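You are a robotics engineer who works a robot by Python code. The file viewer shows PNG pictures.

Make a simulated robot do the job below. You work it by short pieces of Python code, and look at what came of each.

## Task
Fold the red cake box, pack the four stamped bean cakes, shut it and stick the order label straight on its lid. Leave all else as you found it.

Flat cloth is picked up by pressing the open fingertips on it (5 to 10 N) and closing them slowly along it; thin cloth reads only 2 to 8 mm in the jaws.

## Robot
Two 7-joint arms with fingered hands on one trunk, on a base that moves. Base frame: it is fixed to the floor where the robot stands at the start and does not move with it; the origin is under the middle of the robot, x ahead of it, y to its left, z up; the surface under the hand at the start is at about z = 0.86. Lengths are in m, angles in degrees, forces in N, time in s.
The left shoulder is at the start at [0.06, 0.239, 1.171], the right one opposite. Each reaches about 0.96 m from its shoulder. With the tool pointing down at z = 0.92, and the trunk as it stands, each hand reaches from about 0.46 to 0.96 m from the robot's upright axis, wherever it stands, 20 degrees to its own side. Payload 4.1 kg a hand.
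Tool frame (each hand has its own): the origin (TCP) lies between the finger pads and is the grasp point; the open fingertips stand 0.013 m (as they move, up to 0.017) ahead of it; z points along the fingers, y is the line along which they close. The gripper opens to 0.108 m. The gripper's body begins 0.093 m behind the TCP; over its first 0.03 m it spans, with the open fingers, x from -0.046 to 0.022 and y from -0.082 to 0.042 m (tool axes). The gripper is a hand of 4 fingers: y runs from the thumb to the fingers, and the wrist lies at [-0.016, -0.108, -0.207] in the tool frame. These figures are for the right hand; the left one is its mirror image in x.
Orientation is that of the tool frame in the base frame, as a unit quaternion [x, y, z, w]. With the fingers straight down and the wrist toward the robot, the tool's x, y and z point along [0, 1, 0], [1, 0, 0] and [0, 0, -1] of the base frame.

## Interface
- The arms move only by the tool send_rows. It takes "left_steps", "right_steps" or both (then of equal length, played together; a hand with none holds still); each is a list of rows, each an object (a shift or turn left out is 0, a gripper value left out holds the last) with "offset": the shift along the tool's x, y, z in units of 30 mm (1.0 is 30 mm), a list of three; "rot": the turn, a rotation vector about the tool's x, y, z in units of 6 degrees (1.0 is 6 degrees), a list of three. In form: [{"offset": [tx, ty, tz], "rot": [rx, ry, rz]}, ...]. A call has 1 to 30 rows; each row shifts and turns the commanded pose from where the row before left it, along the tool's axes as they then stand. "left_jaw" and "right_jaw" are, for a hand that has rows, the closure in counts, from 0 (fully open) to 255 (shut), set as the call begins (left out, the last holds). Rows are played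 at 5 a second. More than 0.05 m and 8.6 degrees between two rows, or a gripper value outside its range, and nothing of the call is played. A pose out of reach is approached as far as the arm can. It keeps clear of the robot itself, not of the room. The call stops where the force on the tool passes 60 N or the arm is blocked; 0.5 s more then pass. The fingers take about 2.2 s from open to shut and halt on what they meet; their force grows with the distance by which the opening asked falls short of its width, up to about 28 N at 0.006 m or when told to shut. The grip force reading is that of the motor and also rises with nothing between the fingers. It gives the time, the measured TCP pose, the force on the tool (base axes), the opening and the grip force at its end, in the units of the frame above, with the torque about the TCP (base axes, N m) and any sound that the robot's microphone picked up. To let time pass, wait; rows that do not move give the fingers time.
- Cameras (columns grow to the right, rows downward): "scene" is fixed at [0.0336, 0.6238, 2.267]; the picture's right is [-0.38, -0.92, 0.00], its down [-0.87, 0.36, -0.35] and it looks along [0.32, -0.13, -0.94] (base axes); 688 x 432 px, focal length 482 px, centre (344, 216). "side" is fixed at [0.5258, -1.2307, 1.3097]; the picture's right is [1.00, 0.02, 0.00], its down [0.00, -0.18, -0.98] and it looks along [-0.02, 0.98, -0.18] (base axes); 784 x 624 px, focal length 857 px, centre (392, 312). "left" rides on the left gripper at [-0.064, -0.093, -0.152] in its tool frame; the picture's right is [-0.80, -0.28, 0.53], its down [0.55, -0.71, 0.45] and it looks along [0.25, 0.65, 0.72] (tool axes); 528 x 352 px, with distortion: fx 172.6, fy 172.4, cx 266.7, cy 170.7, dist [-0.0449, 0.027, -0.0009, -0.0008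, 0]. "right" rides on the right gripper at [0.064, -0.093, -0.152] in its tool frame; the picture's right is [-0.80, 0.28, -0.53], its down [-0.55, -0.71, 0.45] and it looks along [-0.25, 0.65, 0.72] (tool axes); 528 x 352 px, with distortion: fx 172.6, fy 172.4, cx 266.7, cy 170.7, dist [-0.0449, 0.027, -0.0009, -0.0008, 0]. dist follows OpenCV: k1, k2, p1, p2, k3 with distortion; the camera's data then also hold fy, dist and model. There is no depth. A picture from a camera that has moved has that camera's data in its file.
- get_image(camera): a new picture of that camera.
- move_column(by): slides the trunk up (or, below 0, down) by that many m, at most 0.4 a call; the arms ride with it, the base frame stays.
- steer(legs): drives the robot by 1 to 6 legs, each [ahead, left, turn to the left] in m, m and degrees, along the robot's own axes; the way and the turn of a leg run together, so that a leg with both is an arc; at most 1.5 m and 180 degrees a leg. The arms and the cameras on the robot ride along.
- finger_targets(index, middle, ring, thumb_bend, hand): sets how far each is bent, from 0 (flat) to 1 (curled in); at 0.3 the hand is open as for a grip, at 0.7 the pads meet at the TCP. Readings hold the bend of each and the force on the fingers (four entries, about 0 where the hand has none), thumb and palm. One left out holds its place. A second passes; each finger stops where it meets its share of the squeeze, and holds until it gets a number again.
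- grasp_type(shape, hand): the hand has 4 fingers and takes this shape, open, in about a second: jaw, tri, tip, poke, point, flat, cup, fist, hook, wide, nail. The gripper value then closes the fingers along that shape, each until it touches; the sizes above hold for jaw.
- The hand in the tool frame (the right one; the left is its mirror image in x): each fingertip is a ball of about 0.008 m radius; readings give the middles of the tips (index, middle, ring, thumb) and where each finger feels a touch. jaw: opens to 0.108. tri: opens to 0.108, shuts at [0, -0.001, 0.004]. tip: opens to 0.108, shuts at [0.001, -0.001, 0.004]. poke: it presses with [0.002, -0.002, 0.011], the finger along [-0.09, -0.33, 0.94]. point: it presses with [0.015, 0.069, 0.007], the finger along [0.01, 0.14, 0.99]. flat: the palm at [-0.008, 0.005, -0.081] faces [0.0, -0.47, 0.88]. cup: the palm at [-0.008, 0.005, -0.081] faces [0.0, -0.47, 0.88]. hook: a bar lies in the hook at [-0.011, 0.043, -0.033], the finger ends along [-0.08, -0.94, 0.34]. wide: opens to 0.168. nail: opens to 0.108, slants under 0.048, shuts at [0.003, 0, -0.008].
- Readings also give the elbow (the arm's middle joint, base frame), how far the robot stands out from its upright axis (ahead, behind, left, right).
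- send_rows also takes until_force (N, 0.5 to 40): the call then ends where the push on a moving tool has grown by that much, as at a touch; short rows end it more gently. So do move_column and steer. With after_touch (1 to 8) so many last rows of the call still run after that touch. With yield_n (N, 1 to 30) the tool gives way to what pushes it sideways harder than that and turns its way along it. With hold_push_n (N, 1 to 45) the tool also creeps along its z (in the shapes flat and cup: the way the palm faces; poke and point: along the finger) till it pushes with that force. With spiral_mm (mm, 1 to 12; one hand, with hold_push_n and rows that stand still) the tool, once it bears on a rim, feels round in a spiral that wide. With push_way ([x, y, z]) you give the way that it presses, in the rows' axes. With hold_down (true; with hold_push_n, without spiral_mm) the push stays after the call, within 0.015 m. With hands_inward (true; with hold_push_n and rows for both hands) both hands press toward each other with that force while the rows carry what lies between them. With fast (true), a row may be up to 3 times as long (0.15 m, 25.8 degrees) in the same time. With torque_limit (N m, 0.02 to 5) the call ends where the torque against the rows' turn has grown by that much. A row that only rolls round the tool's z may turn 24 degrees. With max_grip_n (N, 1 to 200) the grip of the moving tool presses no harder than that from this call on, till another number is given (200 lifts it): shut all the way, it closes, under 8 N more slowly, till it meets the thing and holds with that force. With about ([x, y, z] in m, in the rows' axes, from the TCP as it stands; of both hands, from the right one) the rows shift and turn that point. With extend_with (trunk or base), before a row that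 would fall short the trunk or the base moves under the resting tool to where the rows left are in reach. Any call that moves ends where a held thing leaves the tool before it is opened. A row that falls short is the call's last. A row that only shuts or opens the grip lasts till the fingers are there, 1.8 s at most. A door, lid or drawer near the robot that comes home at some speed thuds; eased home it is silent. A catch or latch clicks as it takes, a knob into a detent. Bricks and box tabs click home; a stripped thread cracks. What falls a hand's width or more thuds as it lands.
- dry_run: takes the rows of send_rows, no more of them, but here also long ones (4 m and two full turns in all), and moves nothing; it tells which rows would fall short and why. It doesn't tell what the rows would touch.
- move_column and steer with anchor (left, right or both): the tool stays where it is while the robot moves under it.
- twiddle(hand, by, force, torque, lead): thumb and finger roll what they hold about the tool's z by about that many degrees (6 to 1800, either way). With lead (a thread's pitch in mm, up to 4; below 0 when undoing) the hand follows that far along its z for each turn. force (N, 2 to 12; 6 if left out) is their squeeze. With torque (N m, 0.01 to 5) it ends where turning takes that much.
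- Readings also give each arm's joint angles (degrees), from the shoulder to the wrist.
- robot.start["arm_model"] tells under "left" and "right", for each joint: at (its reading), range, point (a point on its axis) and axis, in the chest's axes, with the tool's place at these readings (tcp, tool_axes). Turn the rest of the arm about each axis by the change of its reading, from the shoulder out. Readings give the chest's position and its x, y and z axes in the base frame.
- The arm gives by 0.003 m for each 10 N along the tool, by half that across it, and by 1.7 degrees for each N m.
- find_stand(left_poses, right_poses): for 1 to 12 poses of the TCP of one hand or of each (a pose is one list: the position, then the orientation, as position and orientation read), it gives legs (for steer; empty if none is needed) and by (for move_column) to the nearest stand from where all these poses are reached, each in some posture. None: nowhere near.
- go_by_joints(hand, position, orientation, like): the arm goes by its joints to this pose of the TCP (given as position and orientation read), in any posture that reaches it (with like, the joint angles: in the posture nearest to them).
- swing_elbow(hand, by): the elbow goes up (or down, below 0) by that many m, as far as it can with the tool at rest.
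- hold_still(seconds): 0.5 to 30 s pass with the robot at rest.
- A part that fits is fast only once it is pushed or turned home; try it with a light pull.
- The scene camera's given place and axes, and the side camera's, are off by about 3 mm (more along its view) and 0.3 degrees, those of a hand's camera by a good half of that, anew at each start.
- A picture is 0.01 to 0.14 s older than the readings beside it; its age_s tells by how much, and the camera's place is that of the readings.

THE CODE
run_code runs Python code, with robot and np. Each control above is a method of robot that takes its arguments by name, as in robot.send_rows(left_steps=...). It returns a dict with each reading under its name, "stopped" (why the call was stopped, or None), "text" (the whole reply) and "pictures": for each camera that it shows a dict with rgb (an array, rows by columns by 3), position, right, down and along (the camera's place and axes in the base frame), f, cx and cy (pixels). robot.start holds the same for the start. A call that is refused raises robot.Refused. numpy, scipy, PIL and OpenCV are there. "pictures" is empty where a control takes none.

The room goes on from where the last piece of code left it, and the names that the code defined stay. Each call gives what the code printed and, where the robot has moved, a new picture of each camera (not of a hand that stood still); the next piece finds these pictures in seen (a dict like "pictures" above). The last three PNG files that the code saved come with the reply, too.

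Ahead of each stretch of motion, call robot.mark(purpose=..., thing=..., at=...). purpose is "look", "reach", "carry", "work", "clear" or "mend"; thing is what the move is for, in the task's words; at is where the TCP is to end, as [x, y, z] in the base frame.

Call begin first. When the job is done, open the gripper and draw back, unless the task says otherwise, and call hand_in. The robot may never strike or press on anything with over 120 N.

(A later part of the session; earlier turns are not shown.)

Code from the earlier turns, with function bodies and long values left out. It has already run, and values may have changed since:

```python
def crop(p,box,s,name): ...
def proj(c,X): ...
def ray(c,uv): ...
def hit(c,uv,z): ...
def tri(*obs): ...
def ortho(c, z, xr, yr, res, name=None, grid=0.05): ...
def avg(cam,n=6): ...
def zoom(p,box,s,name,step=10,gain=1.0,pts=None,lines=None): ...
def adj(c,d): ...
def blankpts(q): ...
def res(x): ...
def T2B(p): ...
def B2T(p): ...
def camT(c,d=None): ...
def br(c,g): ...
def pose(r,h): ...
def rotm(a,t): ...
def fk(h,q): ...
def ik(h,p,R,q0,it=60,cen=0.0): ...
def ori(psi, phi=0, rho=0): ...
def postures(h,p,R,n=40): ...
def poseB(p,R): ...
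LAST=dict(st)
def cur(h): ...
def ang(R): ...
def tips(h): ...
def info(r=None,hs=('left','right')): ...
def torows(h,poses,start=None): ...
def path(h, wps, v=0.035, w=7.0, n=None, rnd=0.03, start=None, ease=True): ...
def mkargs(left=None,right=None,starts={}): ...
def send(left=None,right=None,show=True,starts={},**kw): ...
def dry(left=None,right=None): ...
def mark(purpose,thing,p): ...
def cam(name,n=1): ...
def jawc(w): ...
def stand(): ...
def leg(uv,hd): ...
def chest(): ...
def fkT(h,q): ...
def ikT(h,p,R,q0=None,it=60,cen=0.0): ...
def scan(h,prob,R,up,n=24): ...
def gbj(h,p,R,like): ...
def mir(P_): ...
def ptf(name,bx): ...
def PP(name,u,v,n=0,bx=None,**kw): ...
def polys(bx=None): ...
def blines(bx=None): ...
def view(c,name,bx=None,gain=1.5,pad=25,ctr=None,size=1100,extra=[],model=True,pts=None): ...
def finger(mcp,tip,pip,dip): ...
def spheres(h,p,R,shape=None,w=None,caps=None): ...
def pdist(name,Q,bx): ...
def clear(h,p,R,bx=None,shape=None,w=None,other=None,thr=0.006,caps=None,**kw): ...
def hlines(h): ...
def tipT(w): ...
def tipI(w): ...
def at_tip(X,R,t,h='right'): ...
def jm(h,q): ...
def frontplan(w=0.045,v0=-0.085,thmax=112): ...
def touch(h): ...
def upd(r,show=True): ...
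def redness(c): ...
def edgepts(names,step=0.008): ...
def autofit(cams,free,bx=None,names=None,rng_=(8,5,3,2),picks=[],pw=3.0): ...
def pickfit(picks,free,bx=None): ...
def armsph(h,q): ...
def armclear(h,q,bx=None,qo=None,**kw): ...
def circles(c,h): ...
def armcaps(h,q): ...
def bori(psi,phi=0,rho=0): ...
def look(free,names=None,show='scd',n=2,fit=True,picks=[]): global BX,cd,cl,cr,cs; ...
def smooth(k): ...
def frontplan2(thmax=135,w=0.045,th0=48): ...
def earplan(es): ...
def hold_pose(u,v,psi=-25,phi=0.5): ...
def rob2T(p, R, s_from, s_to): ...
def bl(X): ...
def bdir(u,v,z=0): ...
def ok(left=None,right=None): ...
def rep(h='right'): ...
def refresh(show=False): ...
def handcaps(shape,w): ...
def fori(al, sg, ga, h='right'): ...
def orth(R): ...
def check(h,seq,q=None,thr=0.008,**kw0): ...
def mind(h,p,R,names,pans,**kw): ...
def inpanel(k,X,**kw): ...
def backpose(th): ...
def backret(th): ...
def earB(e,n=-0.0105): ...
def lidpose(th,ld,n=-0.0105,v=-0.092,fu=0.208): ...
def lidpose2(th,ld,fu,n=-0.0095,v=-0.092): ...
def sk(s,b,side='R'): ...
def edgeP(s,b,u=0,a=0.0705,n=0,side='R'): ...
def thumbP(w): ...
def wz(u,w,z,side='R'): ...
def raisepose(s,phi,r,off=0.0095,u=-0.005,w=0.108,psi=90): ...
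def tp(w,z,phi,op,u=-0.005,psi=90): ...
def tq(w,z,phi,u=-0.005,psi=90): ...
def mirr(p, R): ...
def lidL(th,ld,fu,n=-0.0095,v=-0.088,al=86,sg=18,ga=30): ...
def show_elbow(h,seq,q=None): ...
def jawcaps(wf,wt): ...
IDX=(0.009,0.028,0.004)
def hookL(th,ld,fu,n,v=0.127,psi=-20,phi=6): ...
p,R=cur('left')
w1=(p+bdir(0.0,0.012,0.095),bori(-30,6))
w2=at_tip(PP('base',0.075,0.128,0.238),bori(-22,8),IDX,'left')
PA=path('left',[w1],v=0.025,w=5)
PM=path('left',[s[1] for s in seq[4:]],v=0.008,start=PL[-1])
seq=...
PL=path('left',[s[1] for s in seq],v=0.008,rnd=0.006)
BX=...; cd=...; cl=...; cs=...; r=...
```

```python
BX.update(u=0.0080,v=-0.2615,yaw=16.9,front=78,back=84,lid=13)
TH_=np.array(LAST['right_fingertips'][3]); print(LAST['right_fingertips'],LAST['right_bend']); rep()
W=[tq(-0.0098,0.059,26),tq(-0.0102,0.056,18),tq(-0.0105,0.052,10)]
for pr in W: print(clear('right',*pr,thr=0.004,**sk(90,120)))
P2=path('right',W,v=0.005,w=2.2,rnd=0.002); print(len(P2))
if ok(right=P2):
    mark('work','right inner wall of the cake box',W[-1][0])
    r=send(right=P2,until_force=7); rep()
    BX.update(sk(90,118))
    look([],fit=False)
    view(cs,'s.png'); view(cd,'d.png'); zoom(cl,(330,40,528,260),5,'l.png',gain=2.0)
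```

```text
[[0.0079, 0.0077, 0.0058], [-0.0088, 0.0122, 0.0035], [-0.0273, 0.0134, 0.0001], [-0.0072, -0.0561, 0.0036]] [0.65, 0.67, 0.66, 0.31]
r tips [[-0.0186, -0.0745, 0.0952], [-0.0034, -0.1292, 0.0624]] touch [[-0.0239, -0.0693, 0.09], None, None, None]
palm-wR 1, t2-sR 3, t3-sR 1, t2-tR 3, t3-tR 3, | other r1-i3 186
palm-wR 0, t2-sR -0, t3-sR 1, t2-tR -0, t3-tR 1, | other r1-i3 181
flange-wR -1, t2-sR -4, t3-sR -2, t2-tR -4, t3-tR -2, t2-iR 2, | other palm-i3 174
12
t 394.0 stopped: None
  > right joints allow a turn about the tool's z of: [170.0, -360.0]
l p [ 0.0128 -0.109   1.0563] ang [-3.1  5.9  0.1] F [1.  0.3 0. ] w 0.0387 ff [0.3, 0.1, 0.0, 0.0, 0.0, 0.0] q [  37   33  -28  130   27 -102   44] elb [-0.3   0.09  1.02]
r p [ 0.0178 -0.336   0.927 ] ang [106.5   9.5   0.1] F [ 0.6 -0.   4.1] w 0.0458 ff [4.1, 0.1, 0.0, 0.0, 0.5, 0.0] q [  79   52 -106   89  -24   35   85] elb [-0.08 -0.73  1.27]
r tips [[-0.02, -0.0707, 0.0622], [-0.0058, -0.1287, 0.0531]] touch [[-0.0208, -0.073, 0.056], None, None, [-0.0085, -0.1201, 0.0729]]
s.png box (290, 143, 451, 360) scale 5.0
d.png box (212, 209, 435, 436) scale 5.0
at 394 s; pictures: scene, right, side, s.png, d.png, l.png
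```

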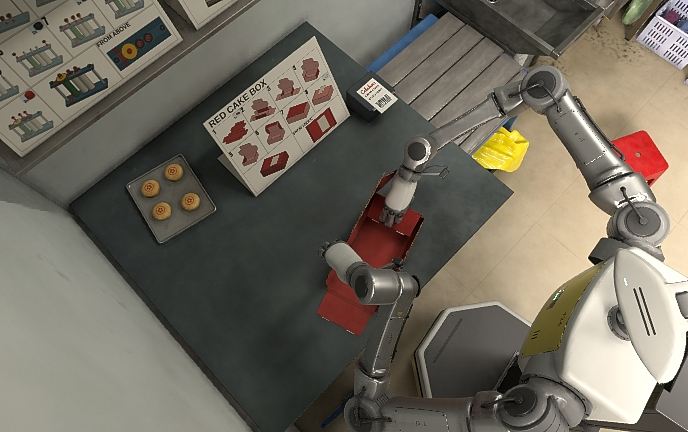

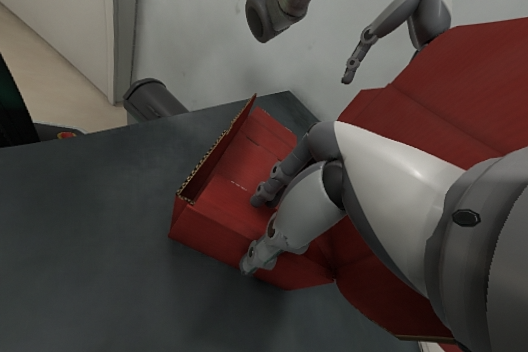

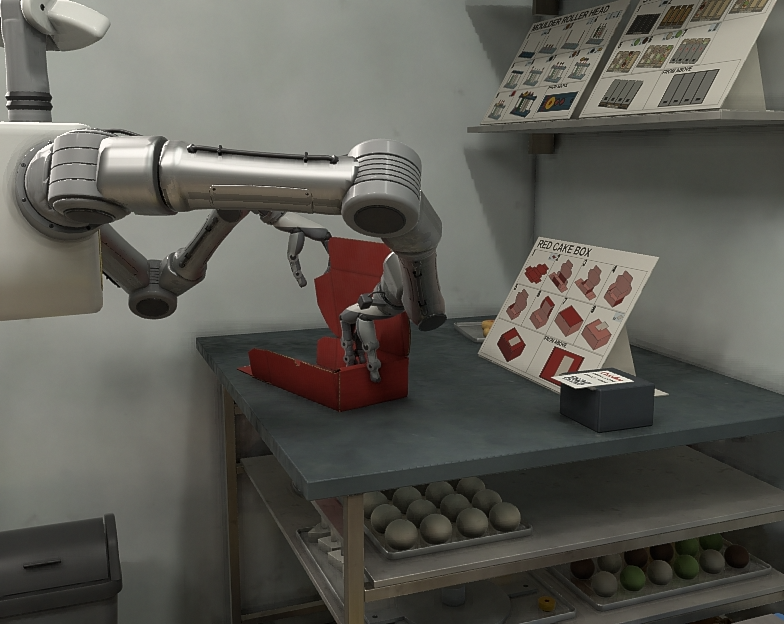

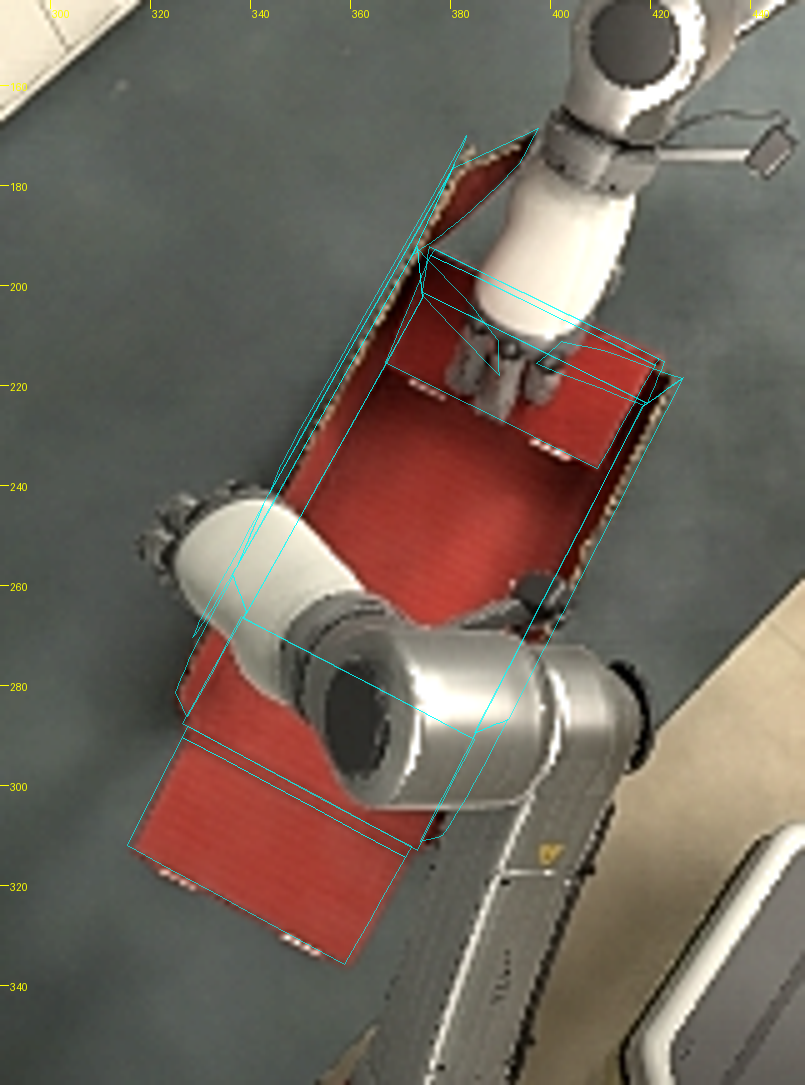

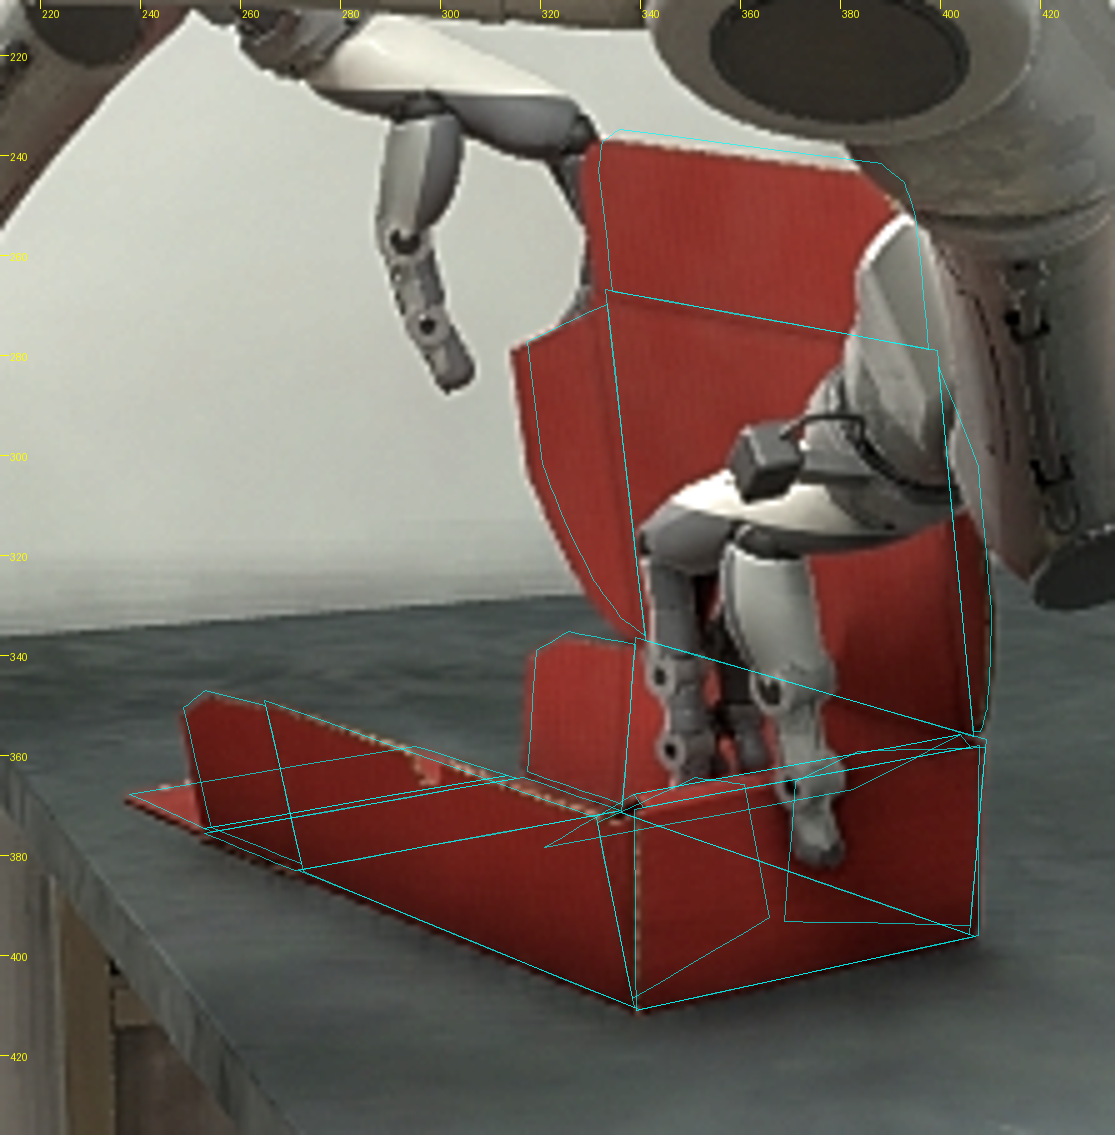

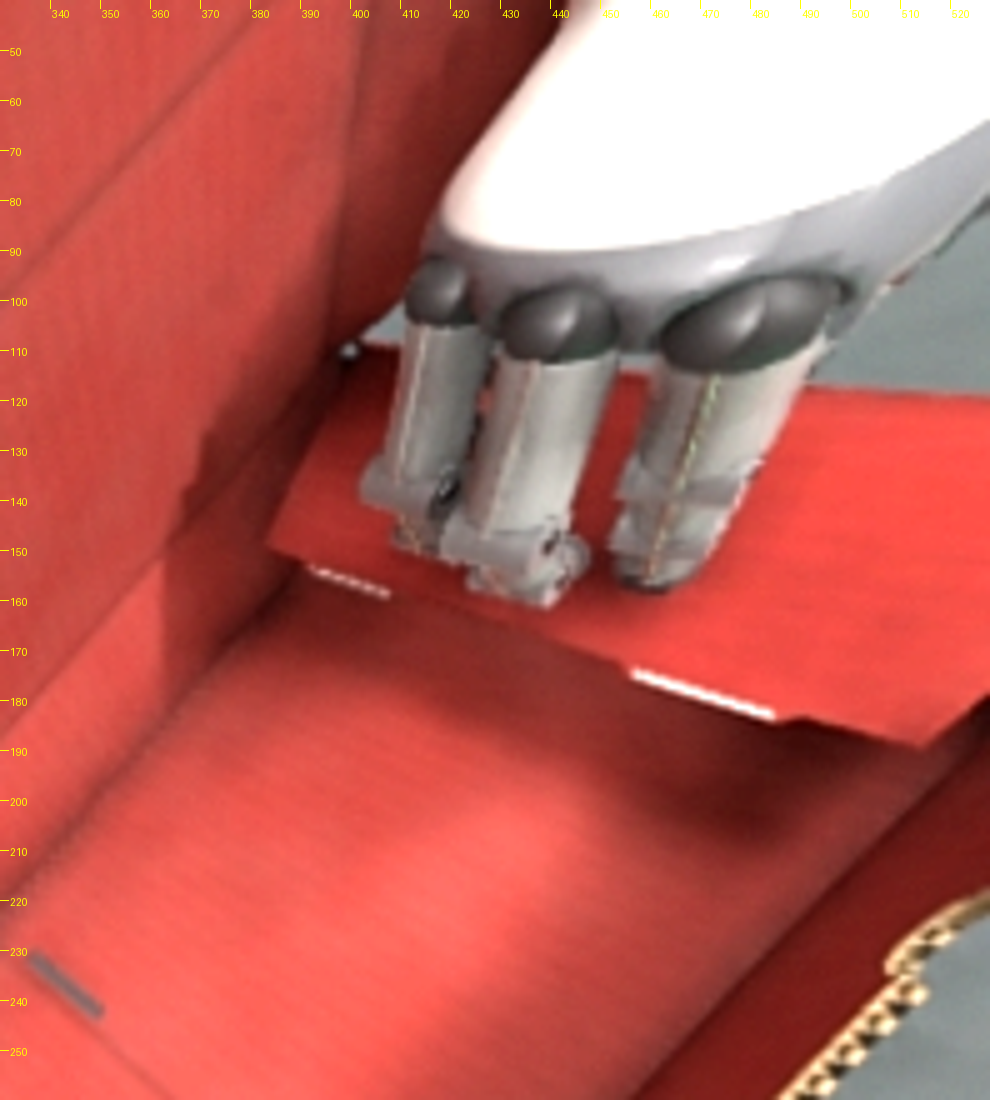

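```python
TH_=np.array(LAST['right_fingertips'][3]); print(LAST['right_fingertips'],LAST['right_bend'])
W=[tq(-0.014,0.045,8),tq(-0.018,0.037,6)]
P2=path('right',W,v=0.004,w=2.2,rnd=0.002); print(len(P2))
r=send(right=P2,until_force=7); rep()
if r['stopped'] is None:
    fin=(wz(-0.012,0.0035,0.042),bori(90,3))
    P3=path('right',[fin],n=8,ease=False)+[fin]*3
    r=send(right=P3,right_jaw=255,max_grip_n=18); rep(); print(LAST['right_fingertips'],LAST['right_bend'])
    BX.update(sk(90,178))
look([],fit=False)
view(cs,'s.png'); view(cd,'d.png'); zoom(cl,(330,40,528,260),5,'l.png',gain=2.0)
```

```text
[[0.0077, 0.0028, 0.0037], [-0.0088, 0.0122, 0.0035], [-0.0273, 0.0134, 0.0001], [-0.0069, -0.0558, 0.0031]] [0.7, 0.67, 0.66, 0.31]
7
t 395.2 stopped: stopped in row 4 (right hand): the held thing left the tool; the commanded pose is now the measured one
  > right joints allow a turn about the tool's z of: [170.0, -360.0]
  > stopped in row 4 (right hand): the held thing left the tool; the commanded pose is now the measured one
l p [ 0.0128 -0.109   1.0562] ang [-3.1  5.9  0.1] F [-0.8  0.7 -0.1] w 0.0387 ff [0.2, 0.0, 0.0, 0.1, 0.1, 0.0] q [  37   33  -28  130   27 -102   44] elb [-0.3   0.09  1.02]
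r p [ 0.0183 -0.3379  0.9252] ang [107.   9.  -0.] F [-1.4  0.2  2.9] w 0.0466 ff [2.6, 0.1, 0.1, 0.0, 0.2, 0.1] q [  79   52 -106   89  -24   35   85] elb [-0.08 -0.73  1.27]
r tips [[-0.0203, -0.0713, 0.0595], [-0.0053, -0.1307, 0.0518]] touch [[-0.0201, -0.0743, 0.055], None, None, None]
s.png box (290, 143, 451, 360) scale 5.0
d.png box (212, 209, 435, 436) scale 5.0
at 395 s; pictures: scene, side, s.png, d.png, l.png
```

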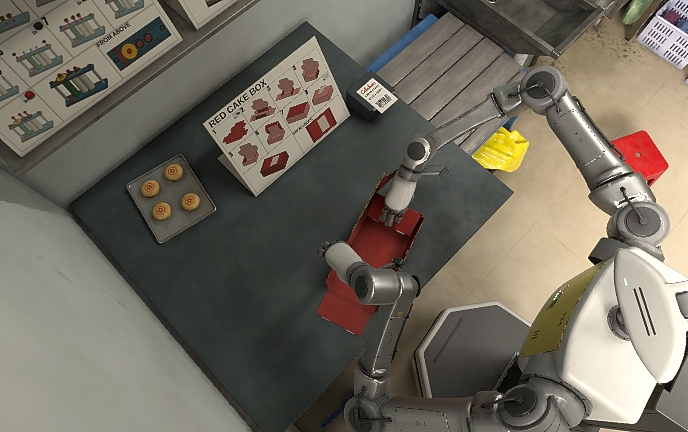

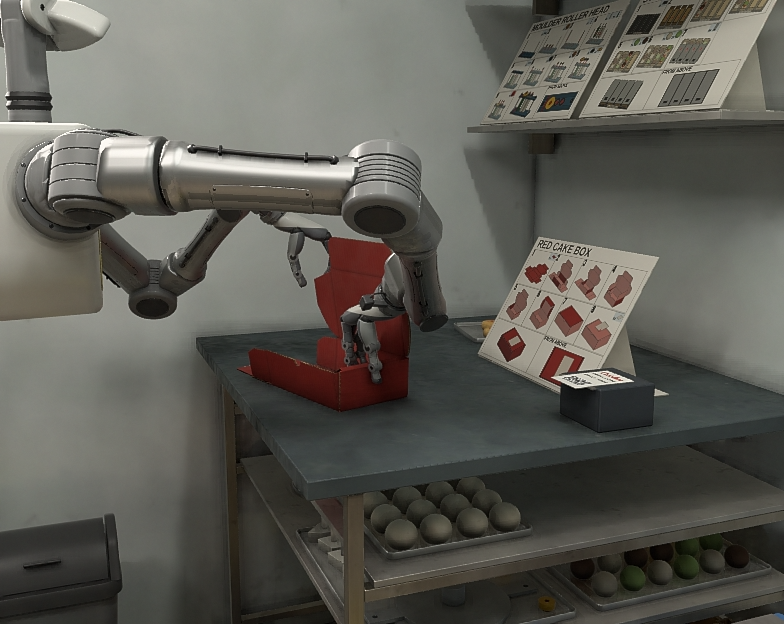

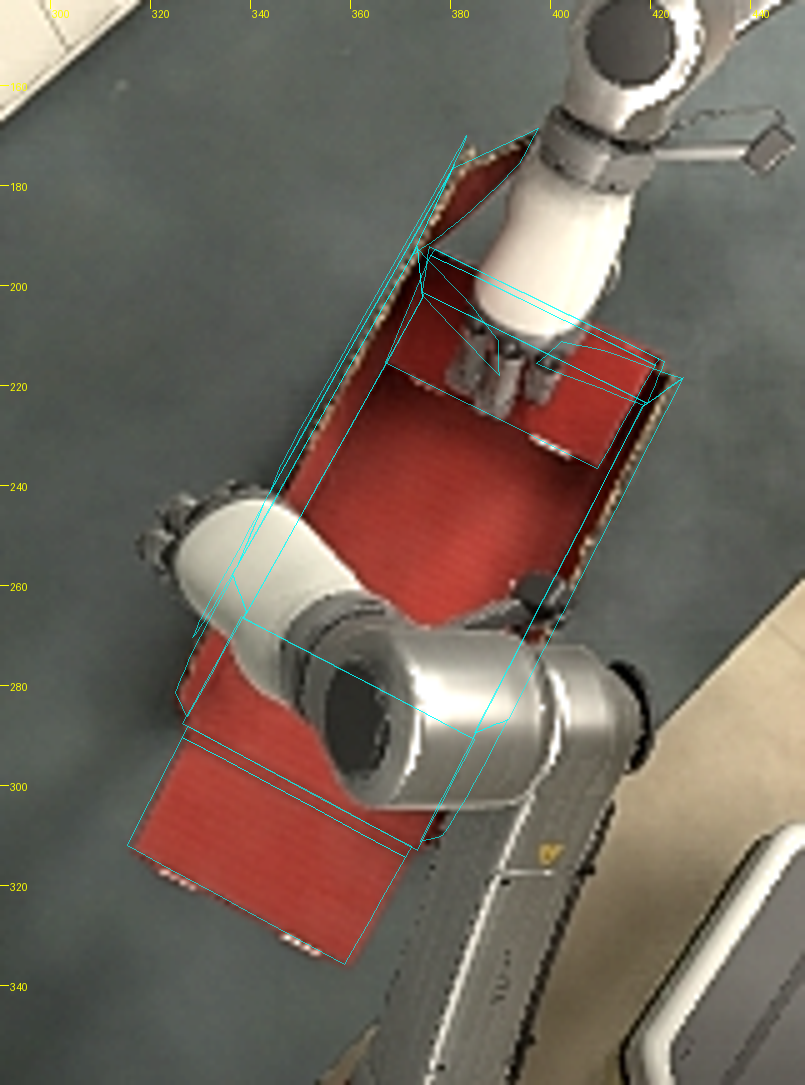

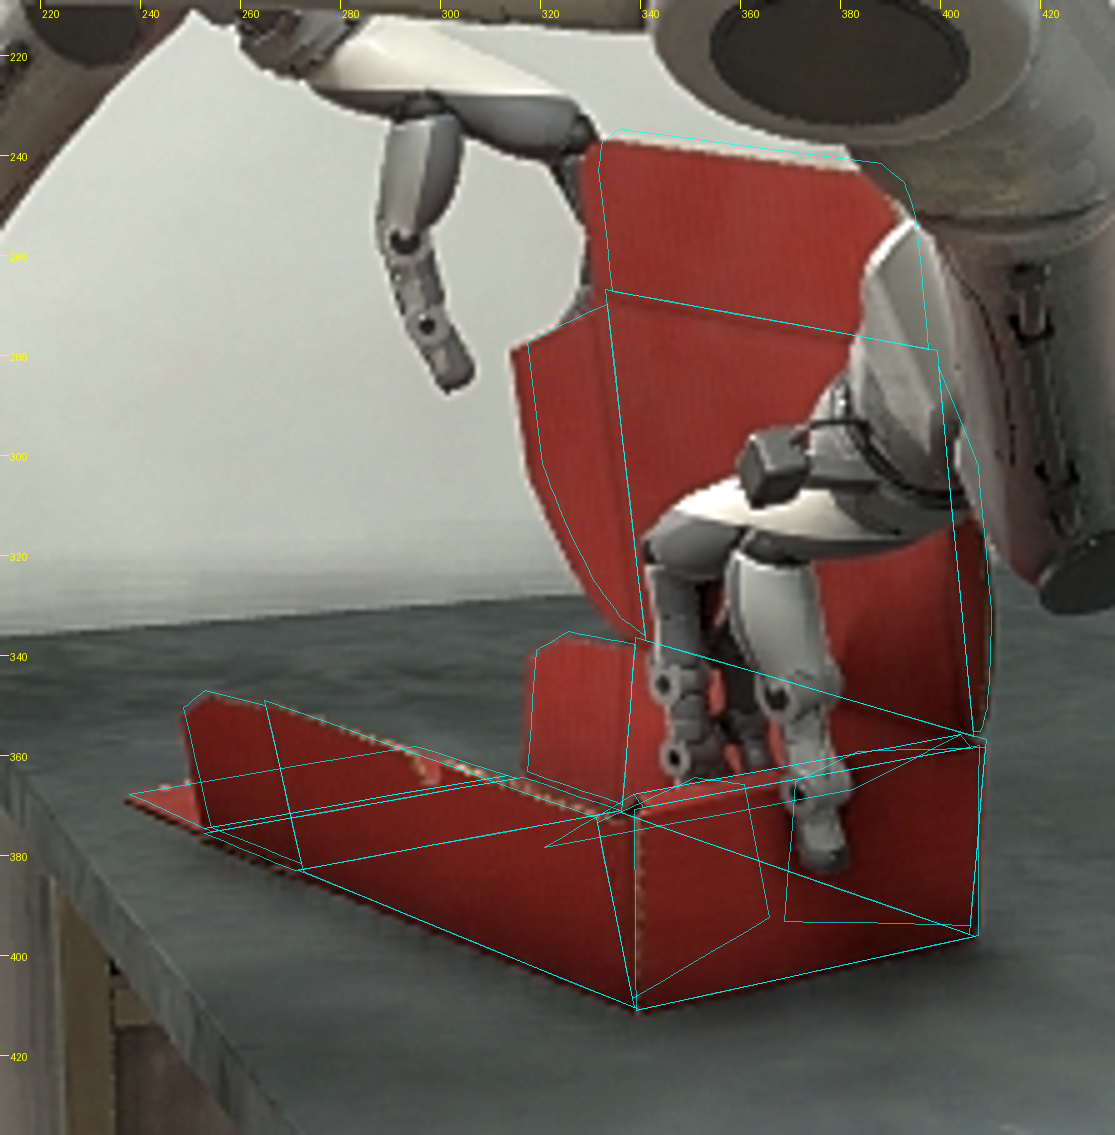

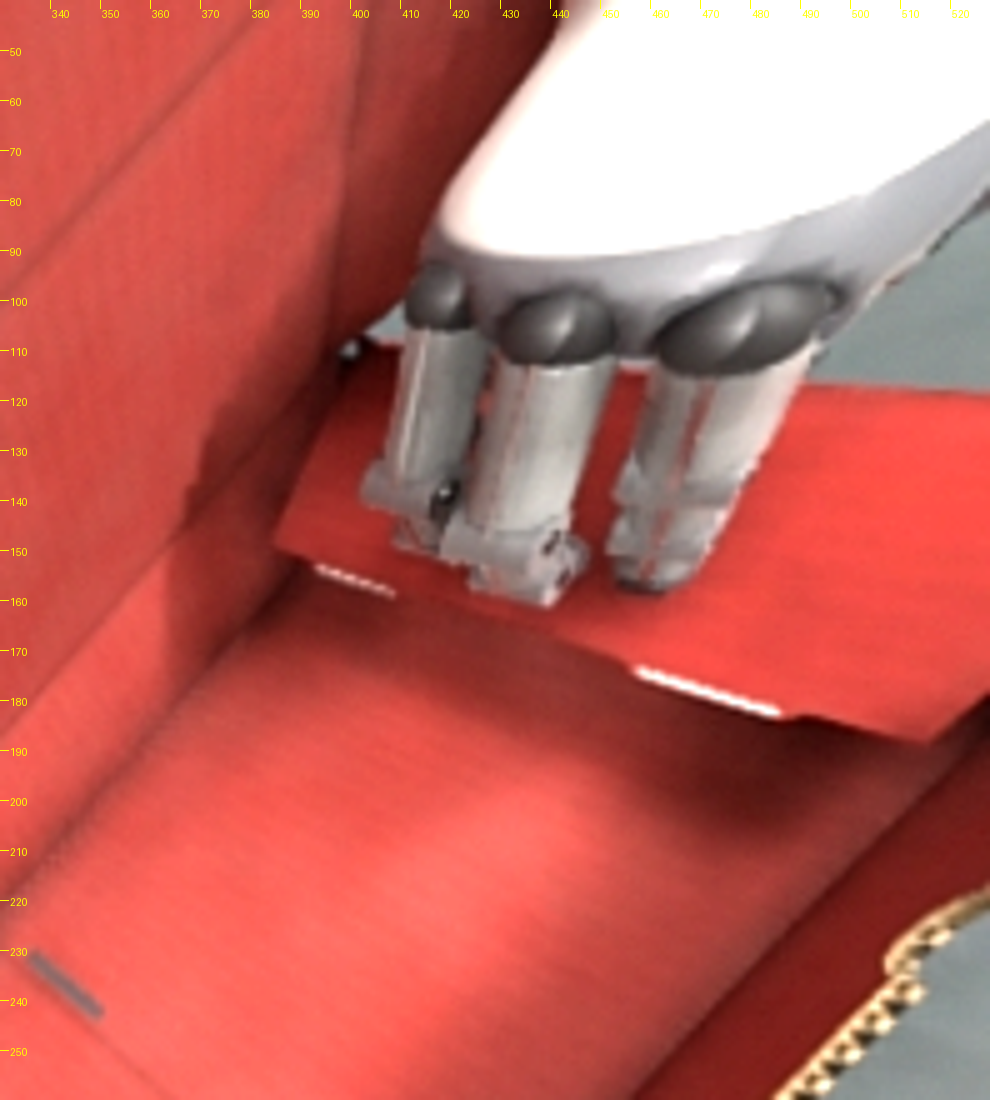

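```python
W=[tq(-0.014,0.045,8),tq(-0.0175,0.037,6)]
P2=path('right',W,v=0.004,w=2.2,rnd=0.002); print(len(P2))
r=send(right=P2,until_force=7); rep()
if r['stopped'] is None:
    fin=(wz(-0.012,0.0035,0.042),bori(90,3))
    P3=path('right',[fin],n=8,ease=False)+[fin]*3
    r=send(right=P3,right_jaw=255,max_grip_n=18); rep(); print(LAST['right_fingertips'],LAST['right_bend'])
    BX.update(sk(90,178))
look([],fit=False)
view(cs,'s.png'); view(cd,'d.png'); zoom(cl,(330,40,528,260),5,'l.png',gain=2.0)
```

```text
6
t 397.0 stopped: stopped in row 6 (right hand): the force on the tool changed by as much as was asked; the commanded pose now lies on the row's line, as far along as the tool got
  > right joints allow a turn about the tool's z of: [170.0, -360.0]
  > stopped in row 6 (right hand): the force on the tool changed by as much as was asked; the commanded pose now lies on the row's line, as far along as the tool got
l p [ 0.0129 -0.1091  1.0562] ang [-3.1  5.9 -0. ] F [ 0.3 -0.2 -0.9] w 0.0387 ff [0.1, 0.0, 0.1, 0.0, 0.0, 0.0] q [  37   33  -28  130   27 -102   44] elb [-0.3   0.09  1.02]
r p [ 0.0211 -0.3409  0.9129] ang [106.9   6.6   0.1] F [-0.7  0.6  2.3] w 0.0479 ff [2.9, 0.0, 0.0, 0.0, 0.6, 0.0] q [  80   50 -109   88  -25   34   86] elb [-0.08 -0.72  1.27]
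r tips [[-0.0184, -0.0744, 0.0472], [-0.0037, -0.1349, 0.0418]] touch [[-0.0185, -0.0778, 0.043], None, None, [-0.0072, -0.1235, 0.0718]]
s.png box (290, 143, 451, 360) scale 5.0
d.png box (212, 209, 435, 436) scale 5.0
at 397 s; pictures: scene, right, side, s.png, d.png, l.png
```

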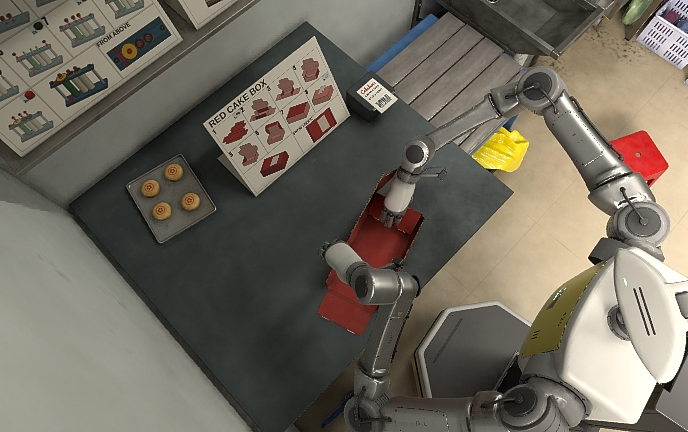

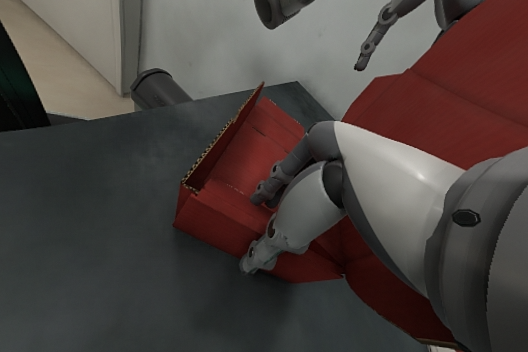

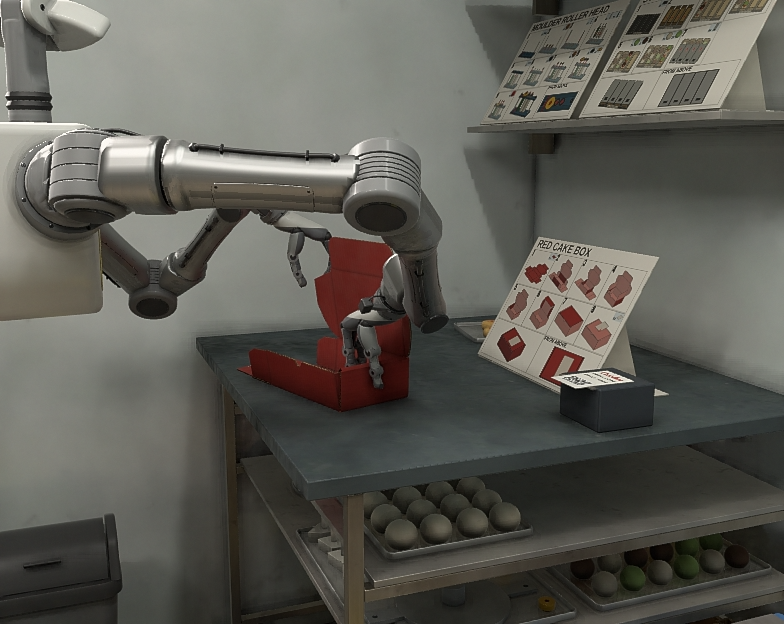

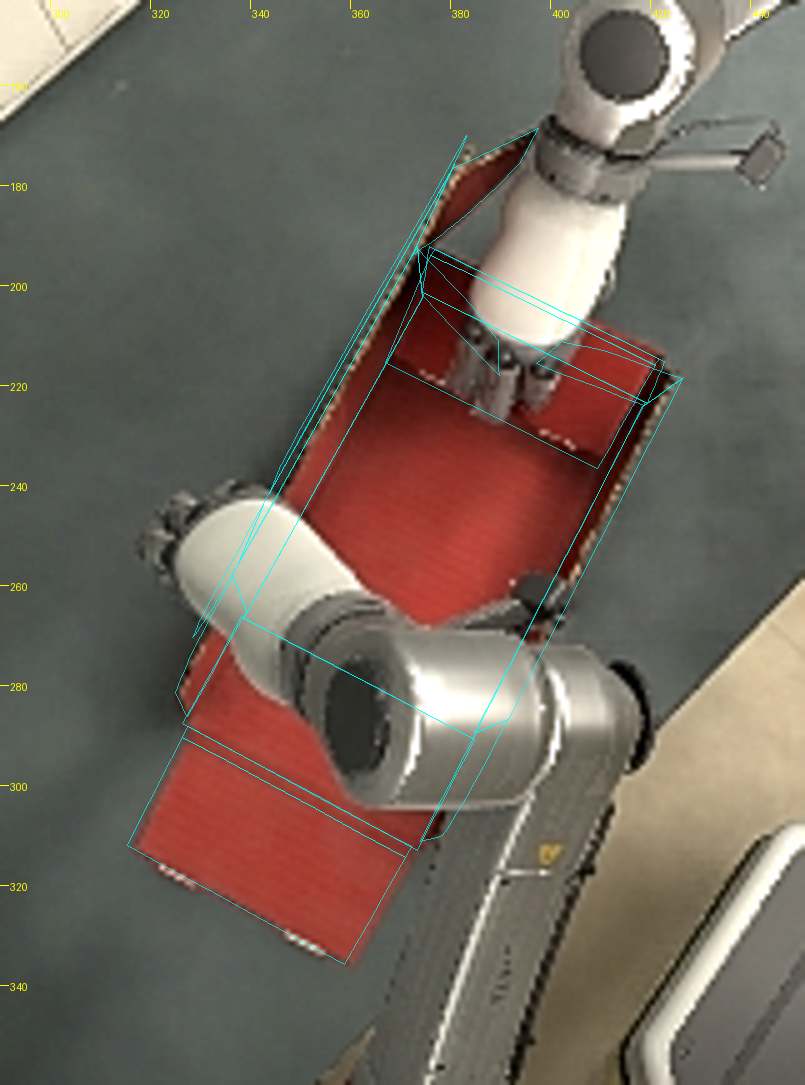

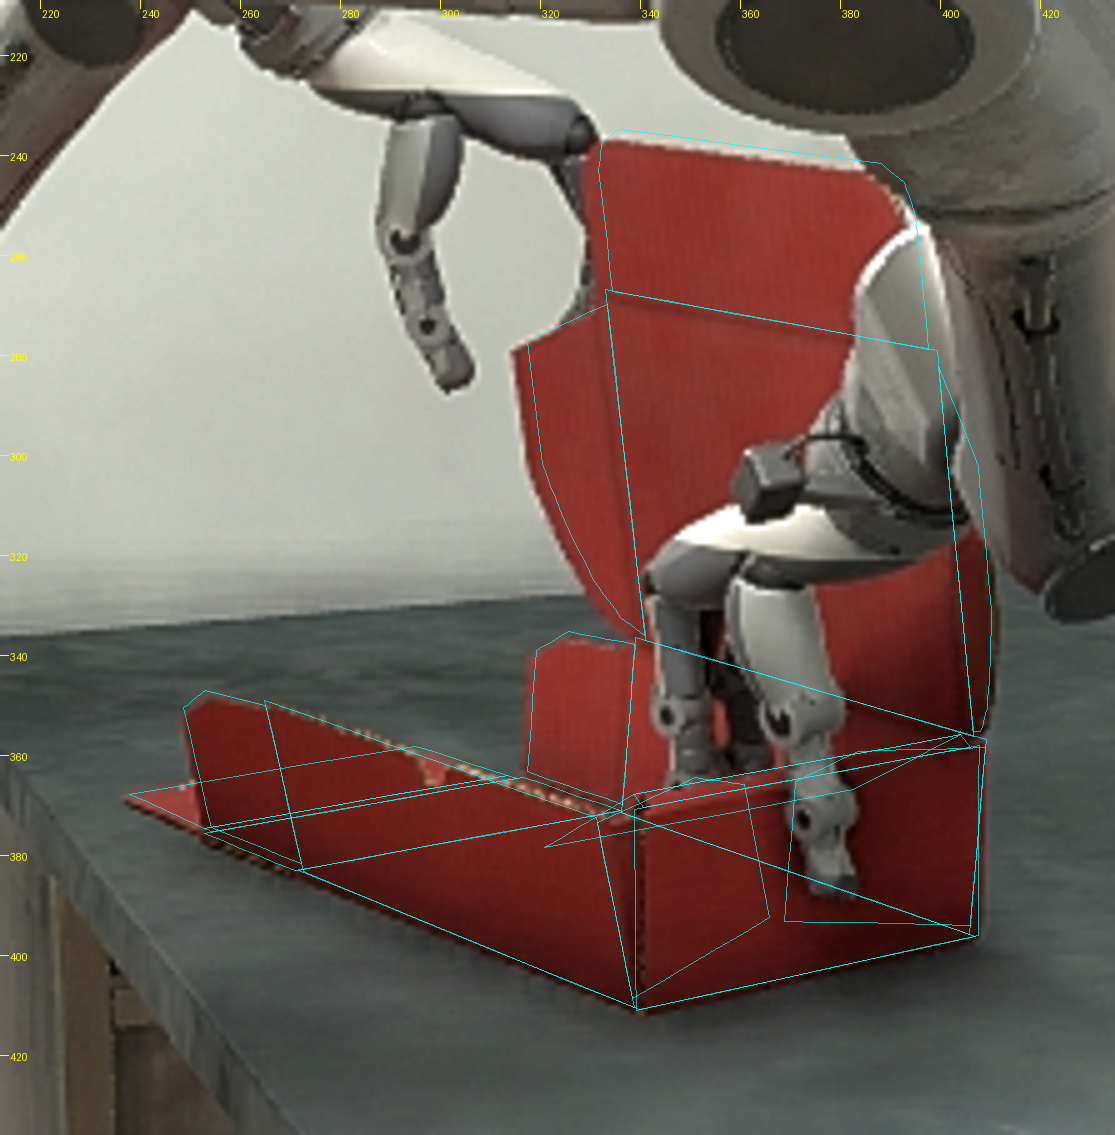

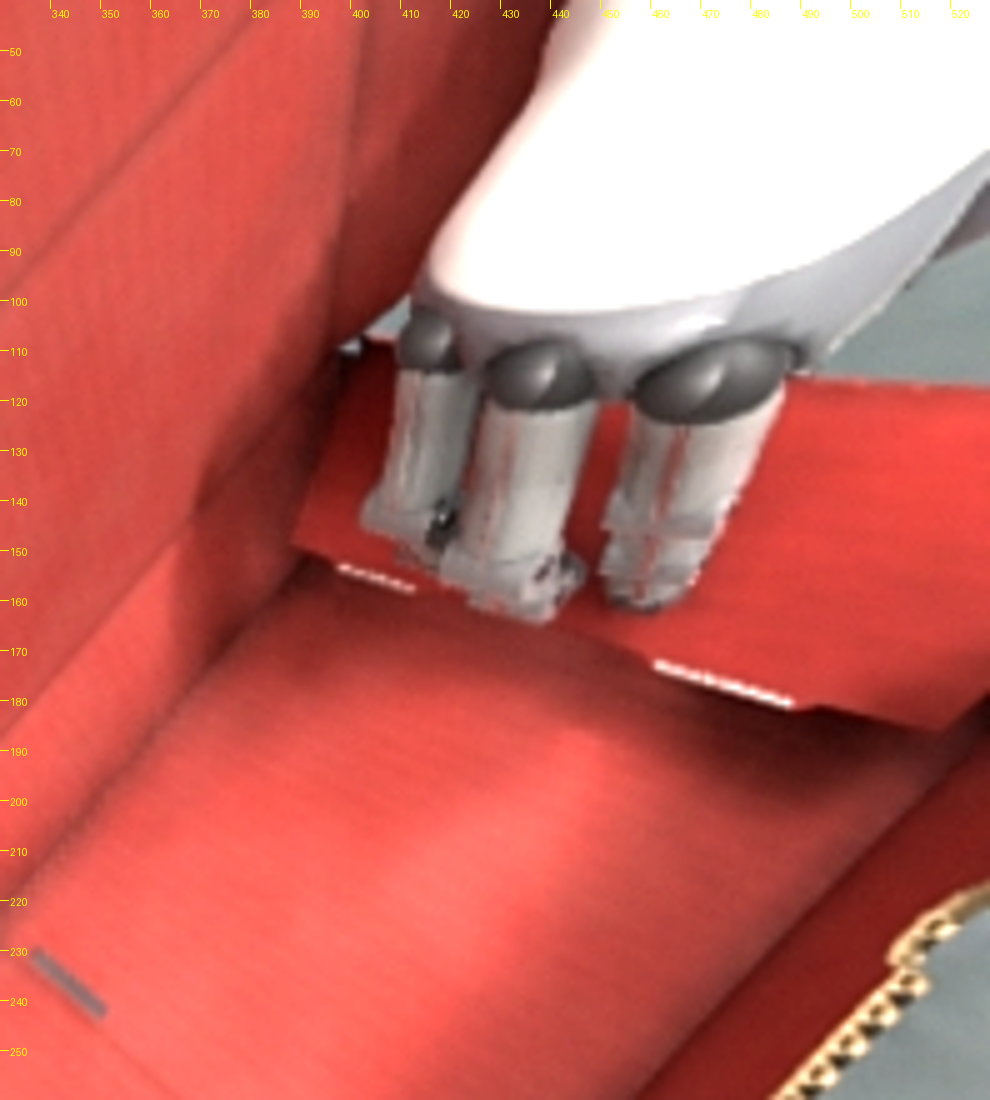

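```python
BX.update(u=0.0075,v=-0.2630)
fin=(wz(-0.012,0.0035,0.042),bori(90,3))
P3=path('right',[fin],n=8,ease=False)+[fin]*4
r=send(right=P3,right_jaw=255,max_grip_n=18); rep(); print(LAST['right_fingertips'],LAST['right_bend'])
BX.update(sk(90,178))
look([],fit=False)
view(cs,'s.png'); view(cd,'d.png'); zoom(cl,(330,40,528,260),5,'l.png',gain=2.0)
```

```text
t 399.9 stopped: None
  > right joints allow a turn about the tool's z of: [180.0, -360.0]
l p [ 0.0127 -0.1088  1.0563] ang [-3.1  5.9 -0. ] F [-0.7  0.5 -0.1] w 0.0387 ff [0.0, 0.0, 0.0, 0.0, 0.1, 0.0] q [  37   33  -28  130   27 -102   44] elb [-0.3   0.09  1.02]
r p [ 0.0275 -0.3763  0.9047] ang [106.9   2.9   0.1] F [-1.2  0.4  5.9] w 0.0465 ff [4.8, 0.0, 1.2, 0.0, 2.6, 0.0] q [  80   53 -111   88  -27   36   86] elb [-0.08 -0.73  1.28]
r tips [[-0.0222, -0.1142, 0.0402], [-0.0085, -0.1678, 0.0378]] touch [[-0.0214, -0.1192, 0.0372], None, [0.0146, -0.1184, 0.039], [-0.0116, -0.1561, 0.0732]]
[[0.0084, -0.0002, 0.0029], [-0.0084, 0.007, 0.0028], [-0.027, 0.0, 0.0001], [-0.0053, -0.0538, 0.0025]] [0.71, 0.7, 0.72, 0.33]
s.png box (291, 143, 452, 360) scale 5.0
d.png box (212, 209, 435, 436) scale 5.0
at 400 s; pictures: scene, right, side, s.png, d.png, l.png
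```

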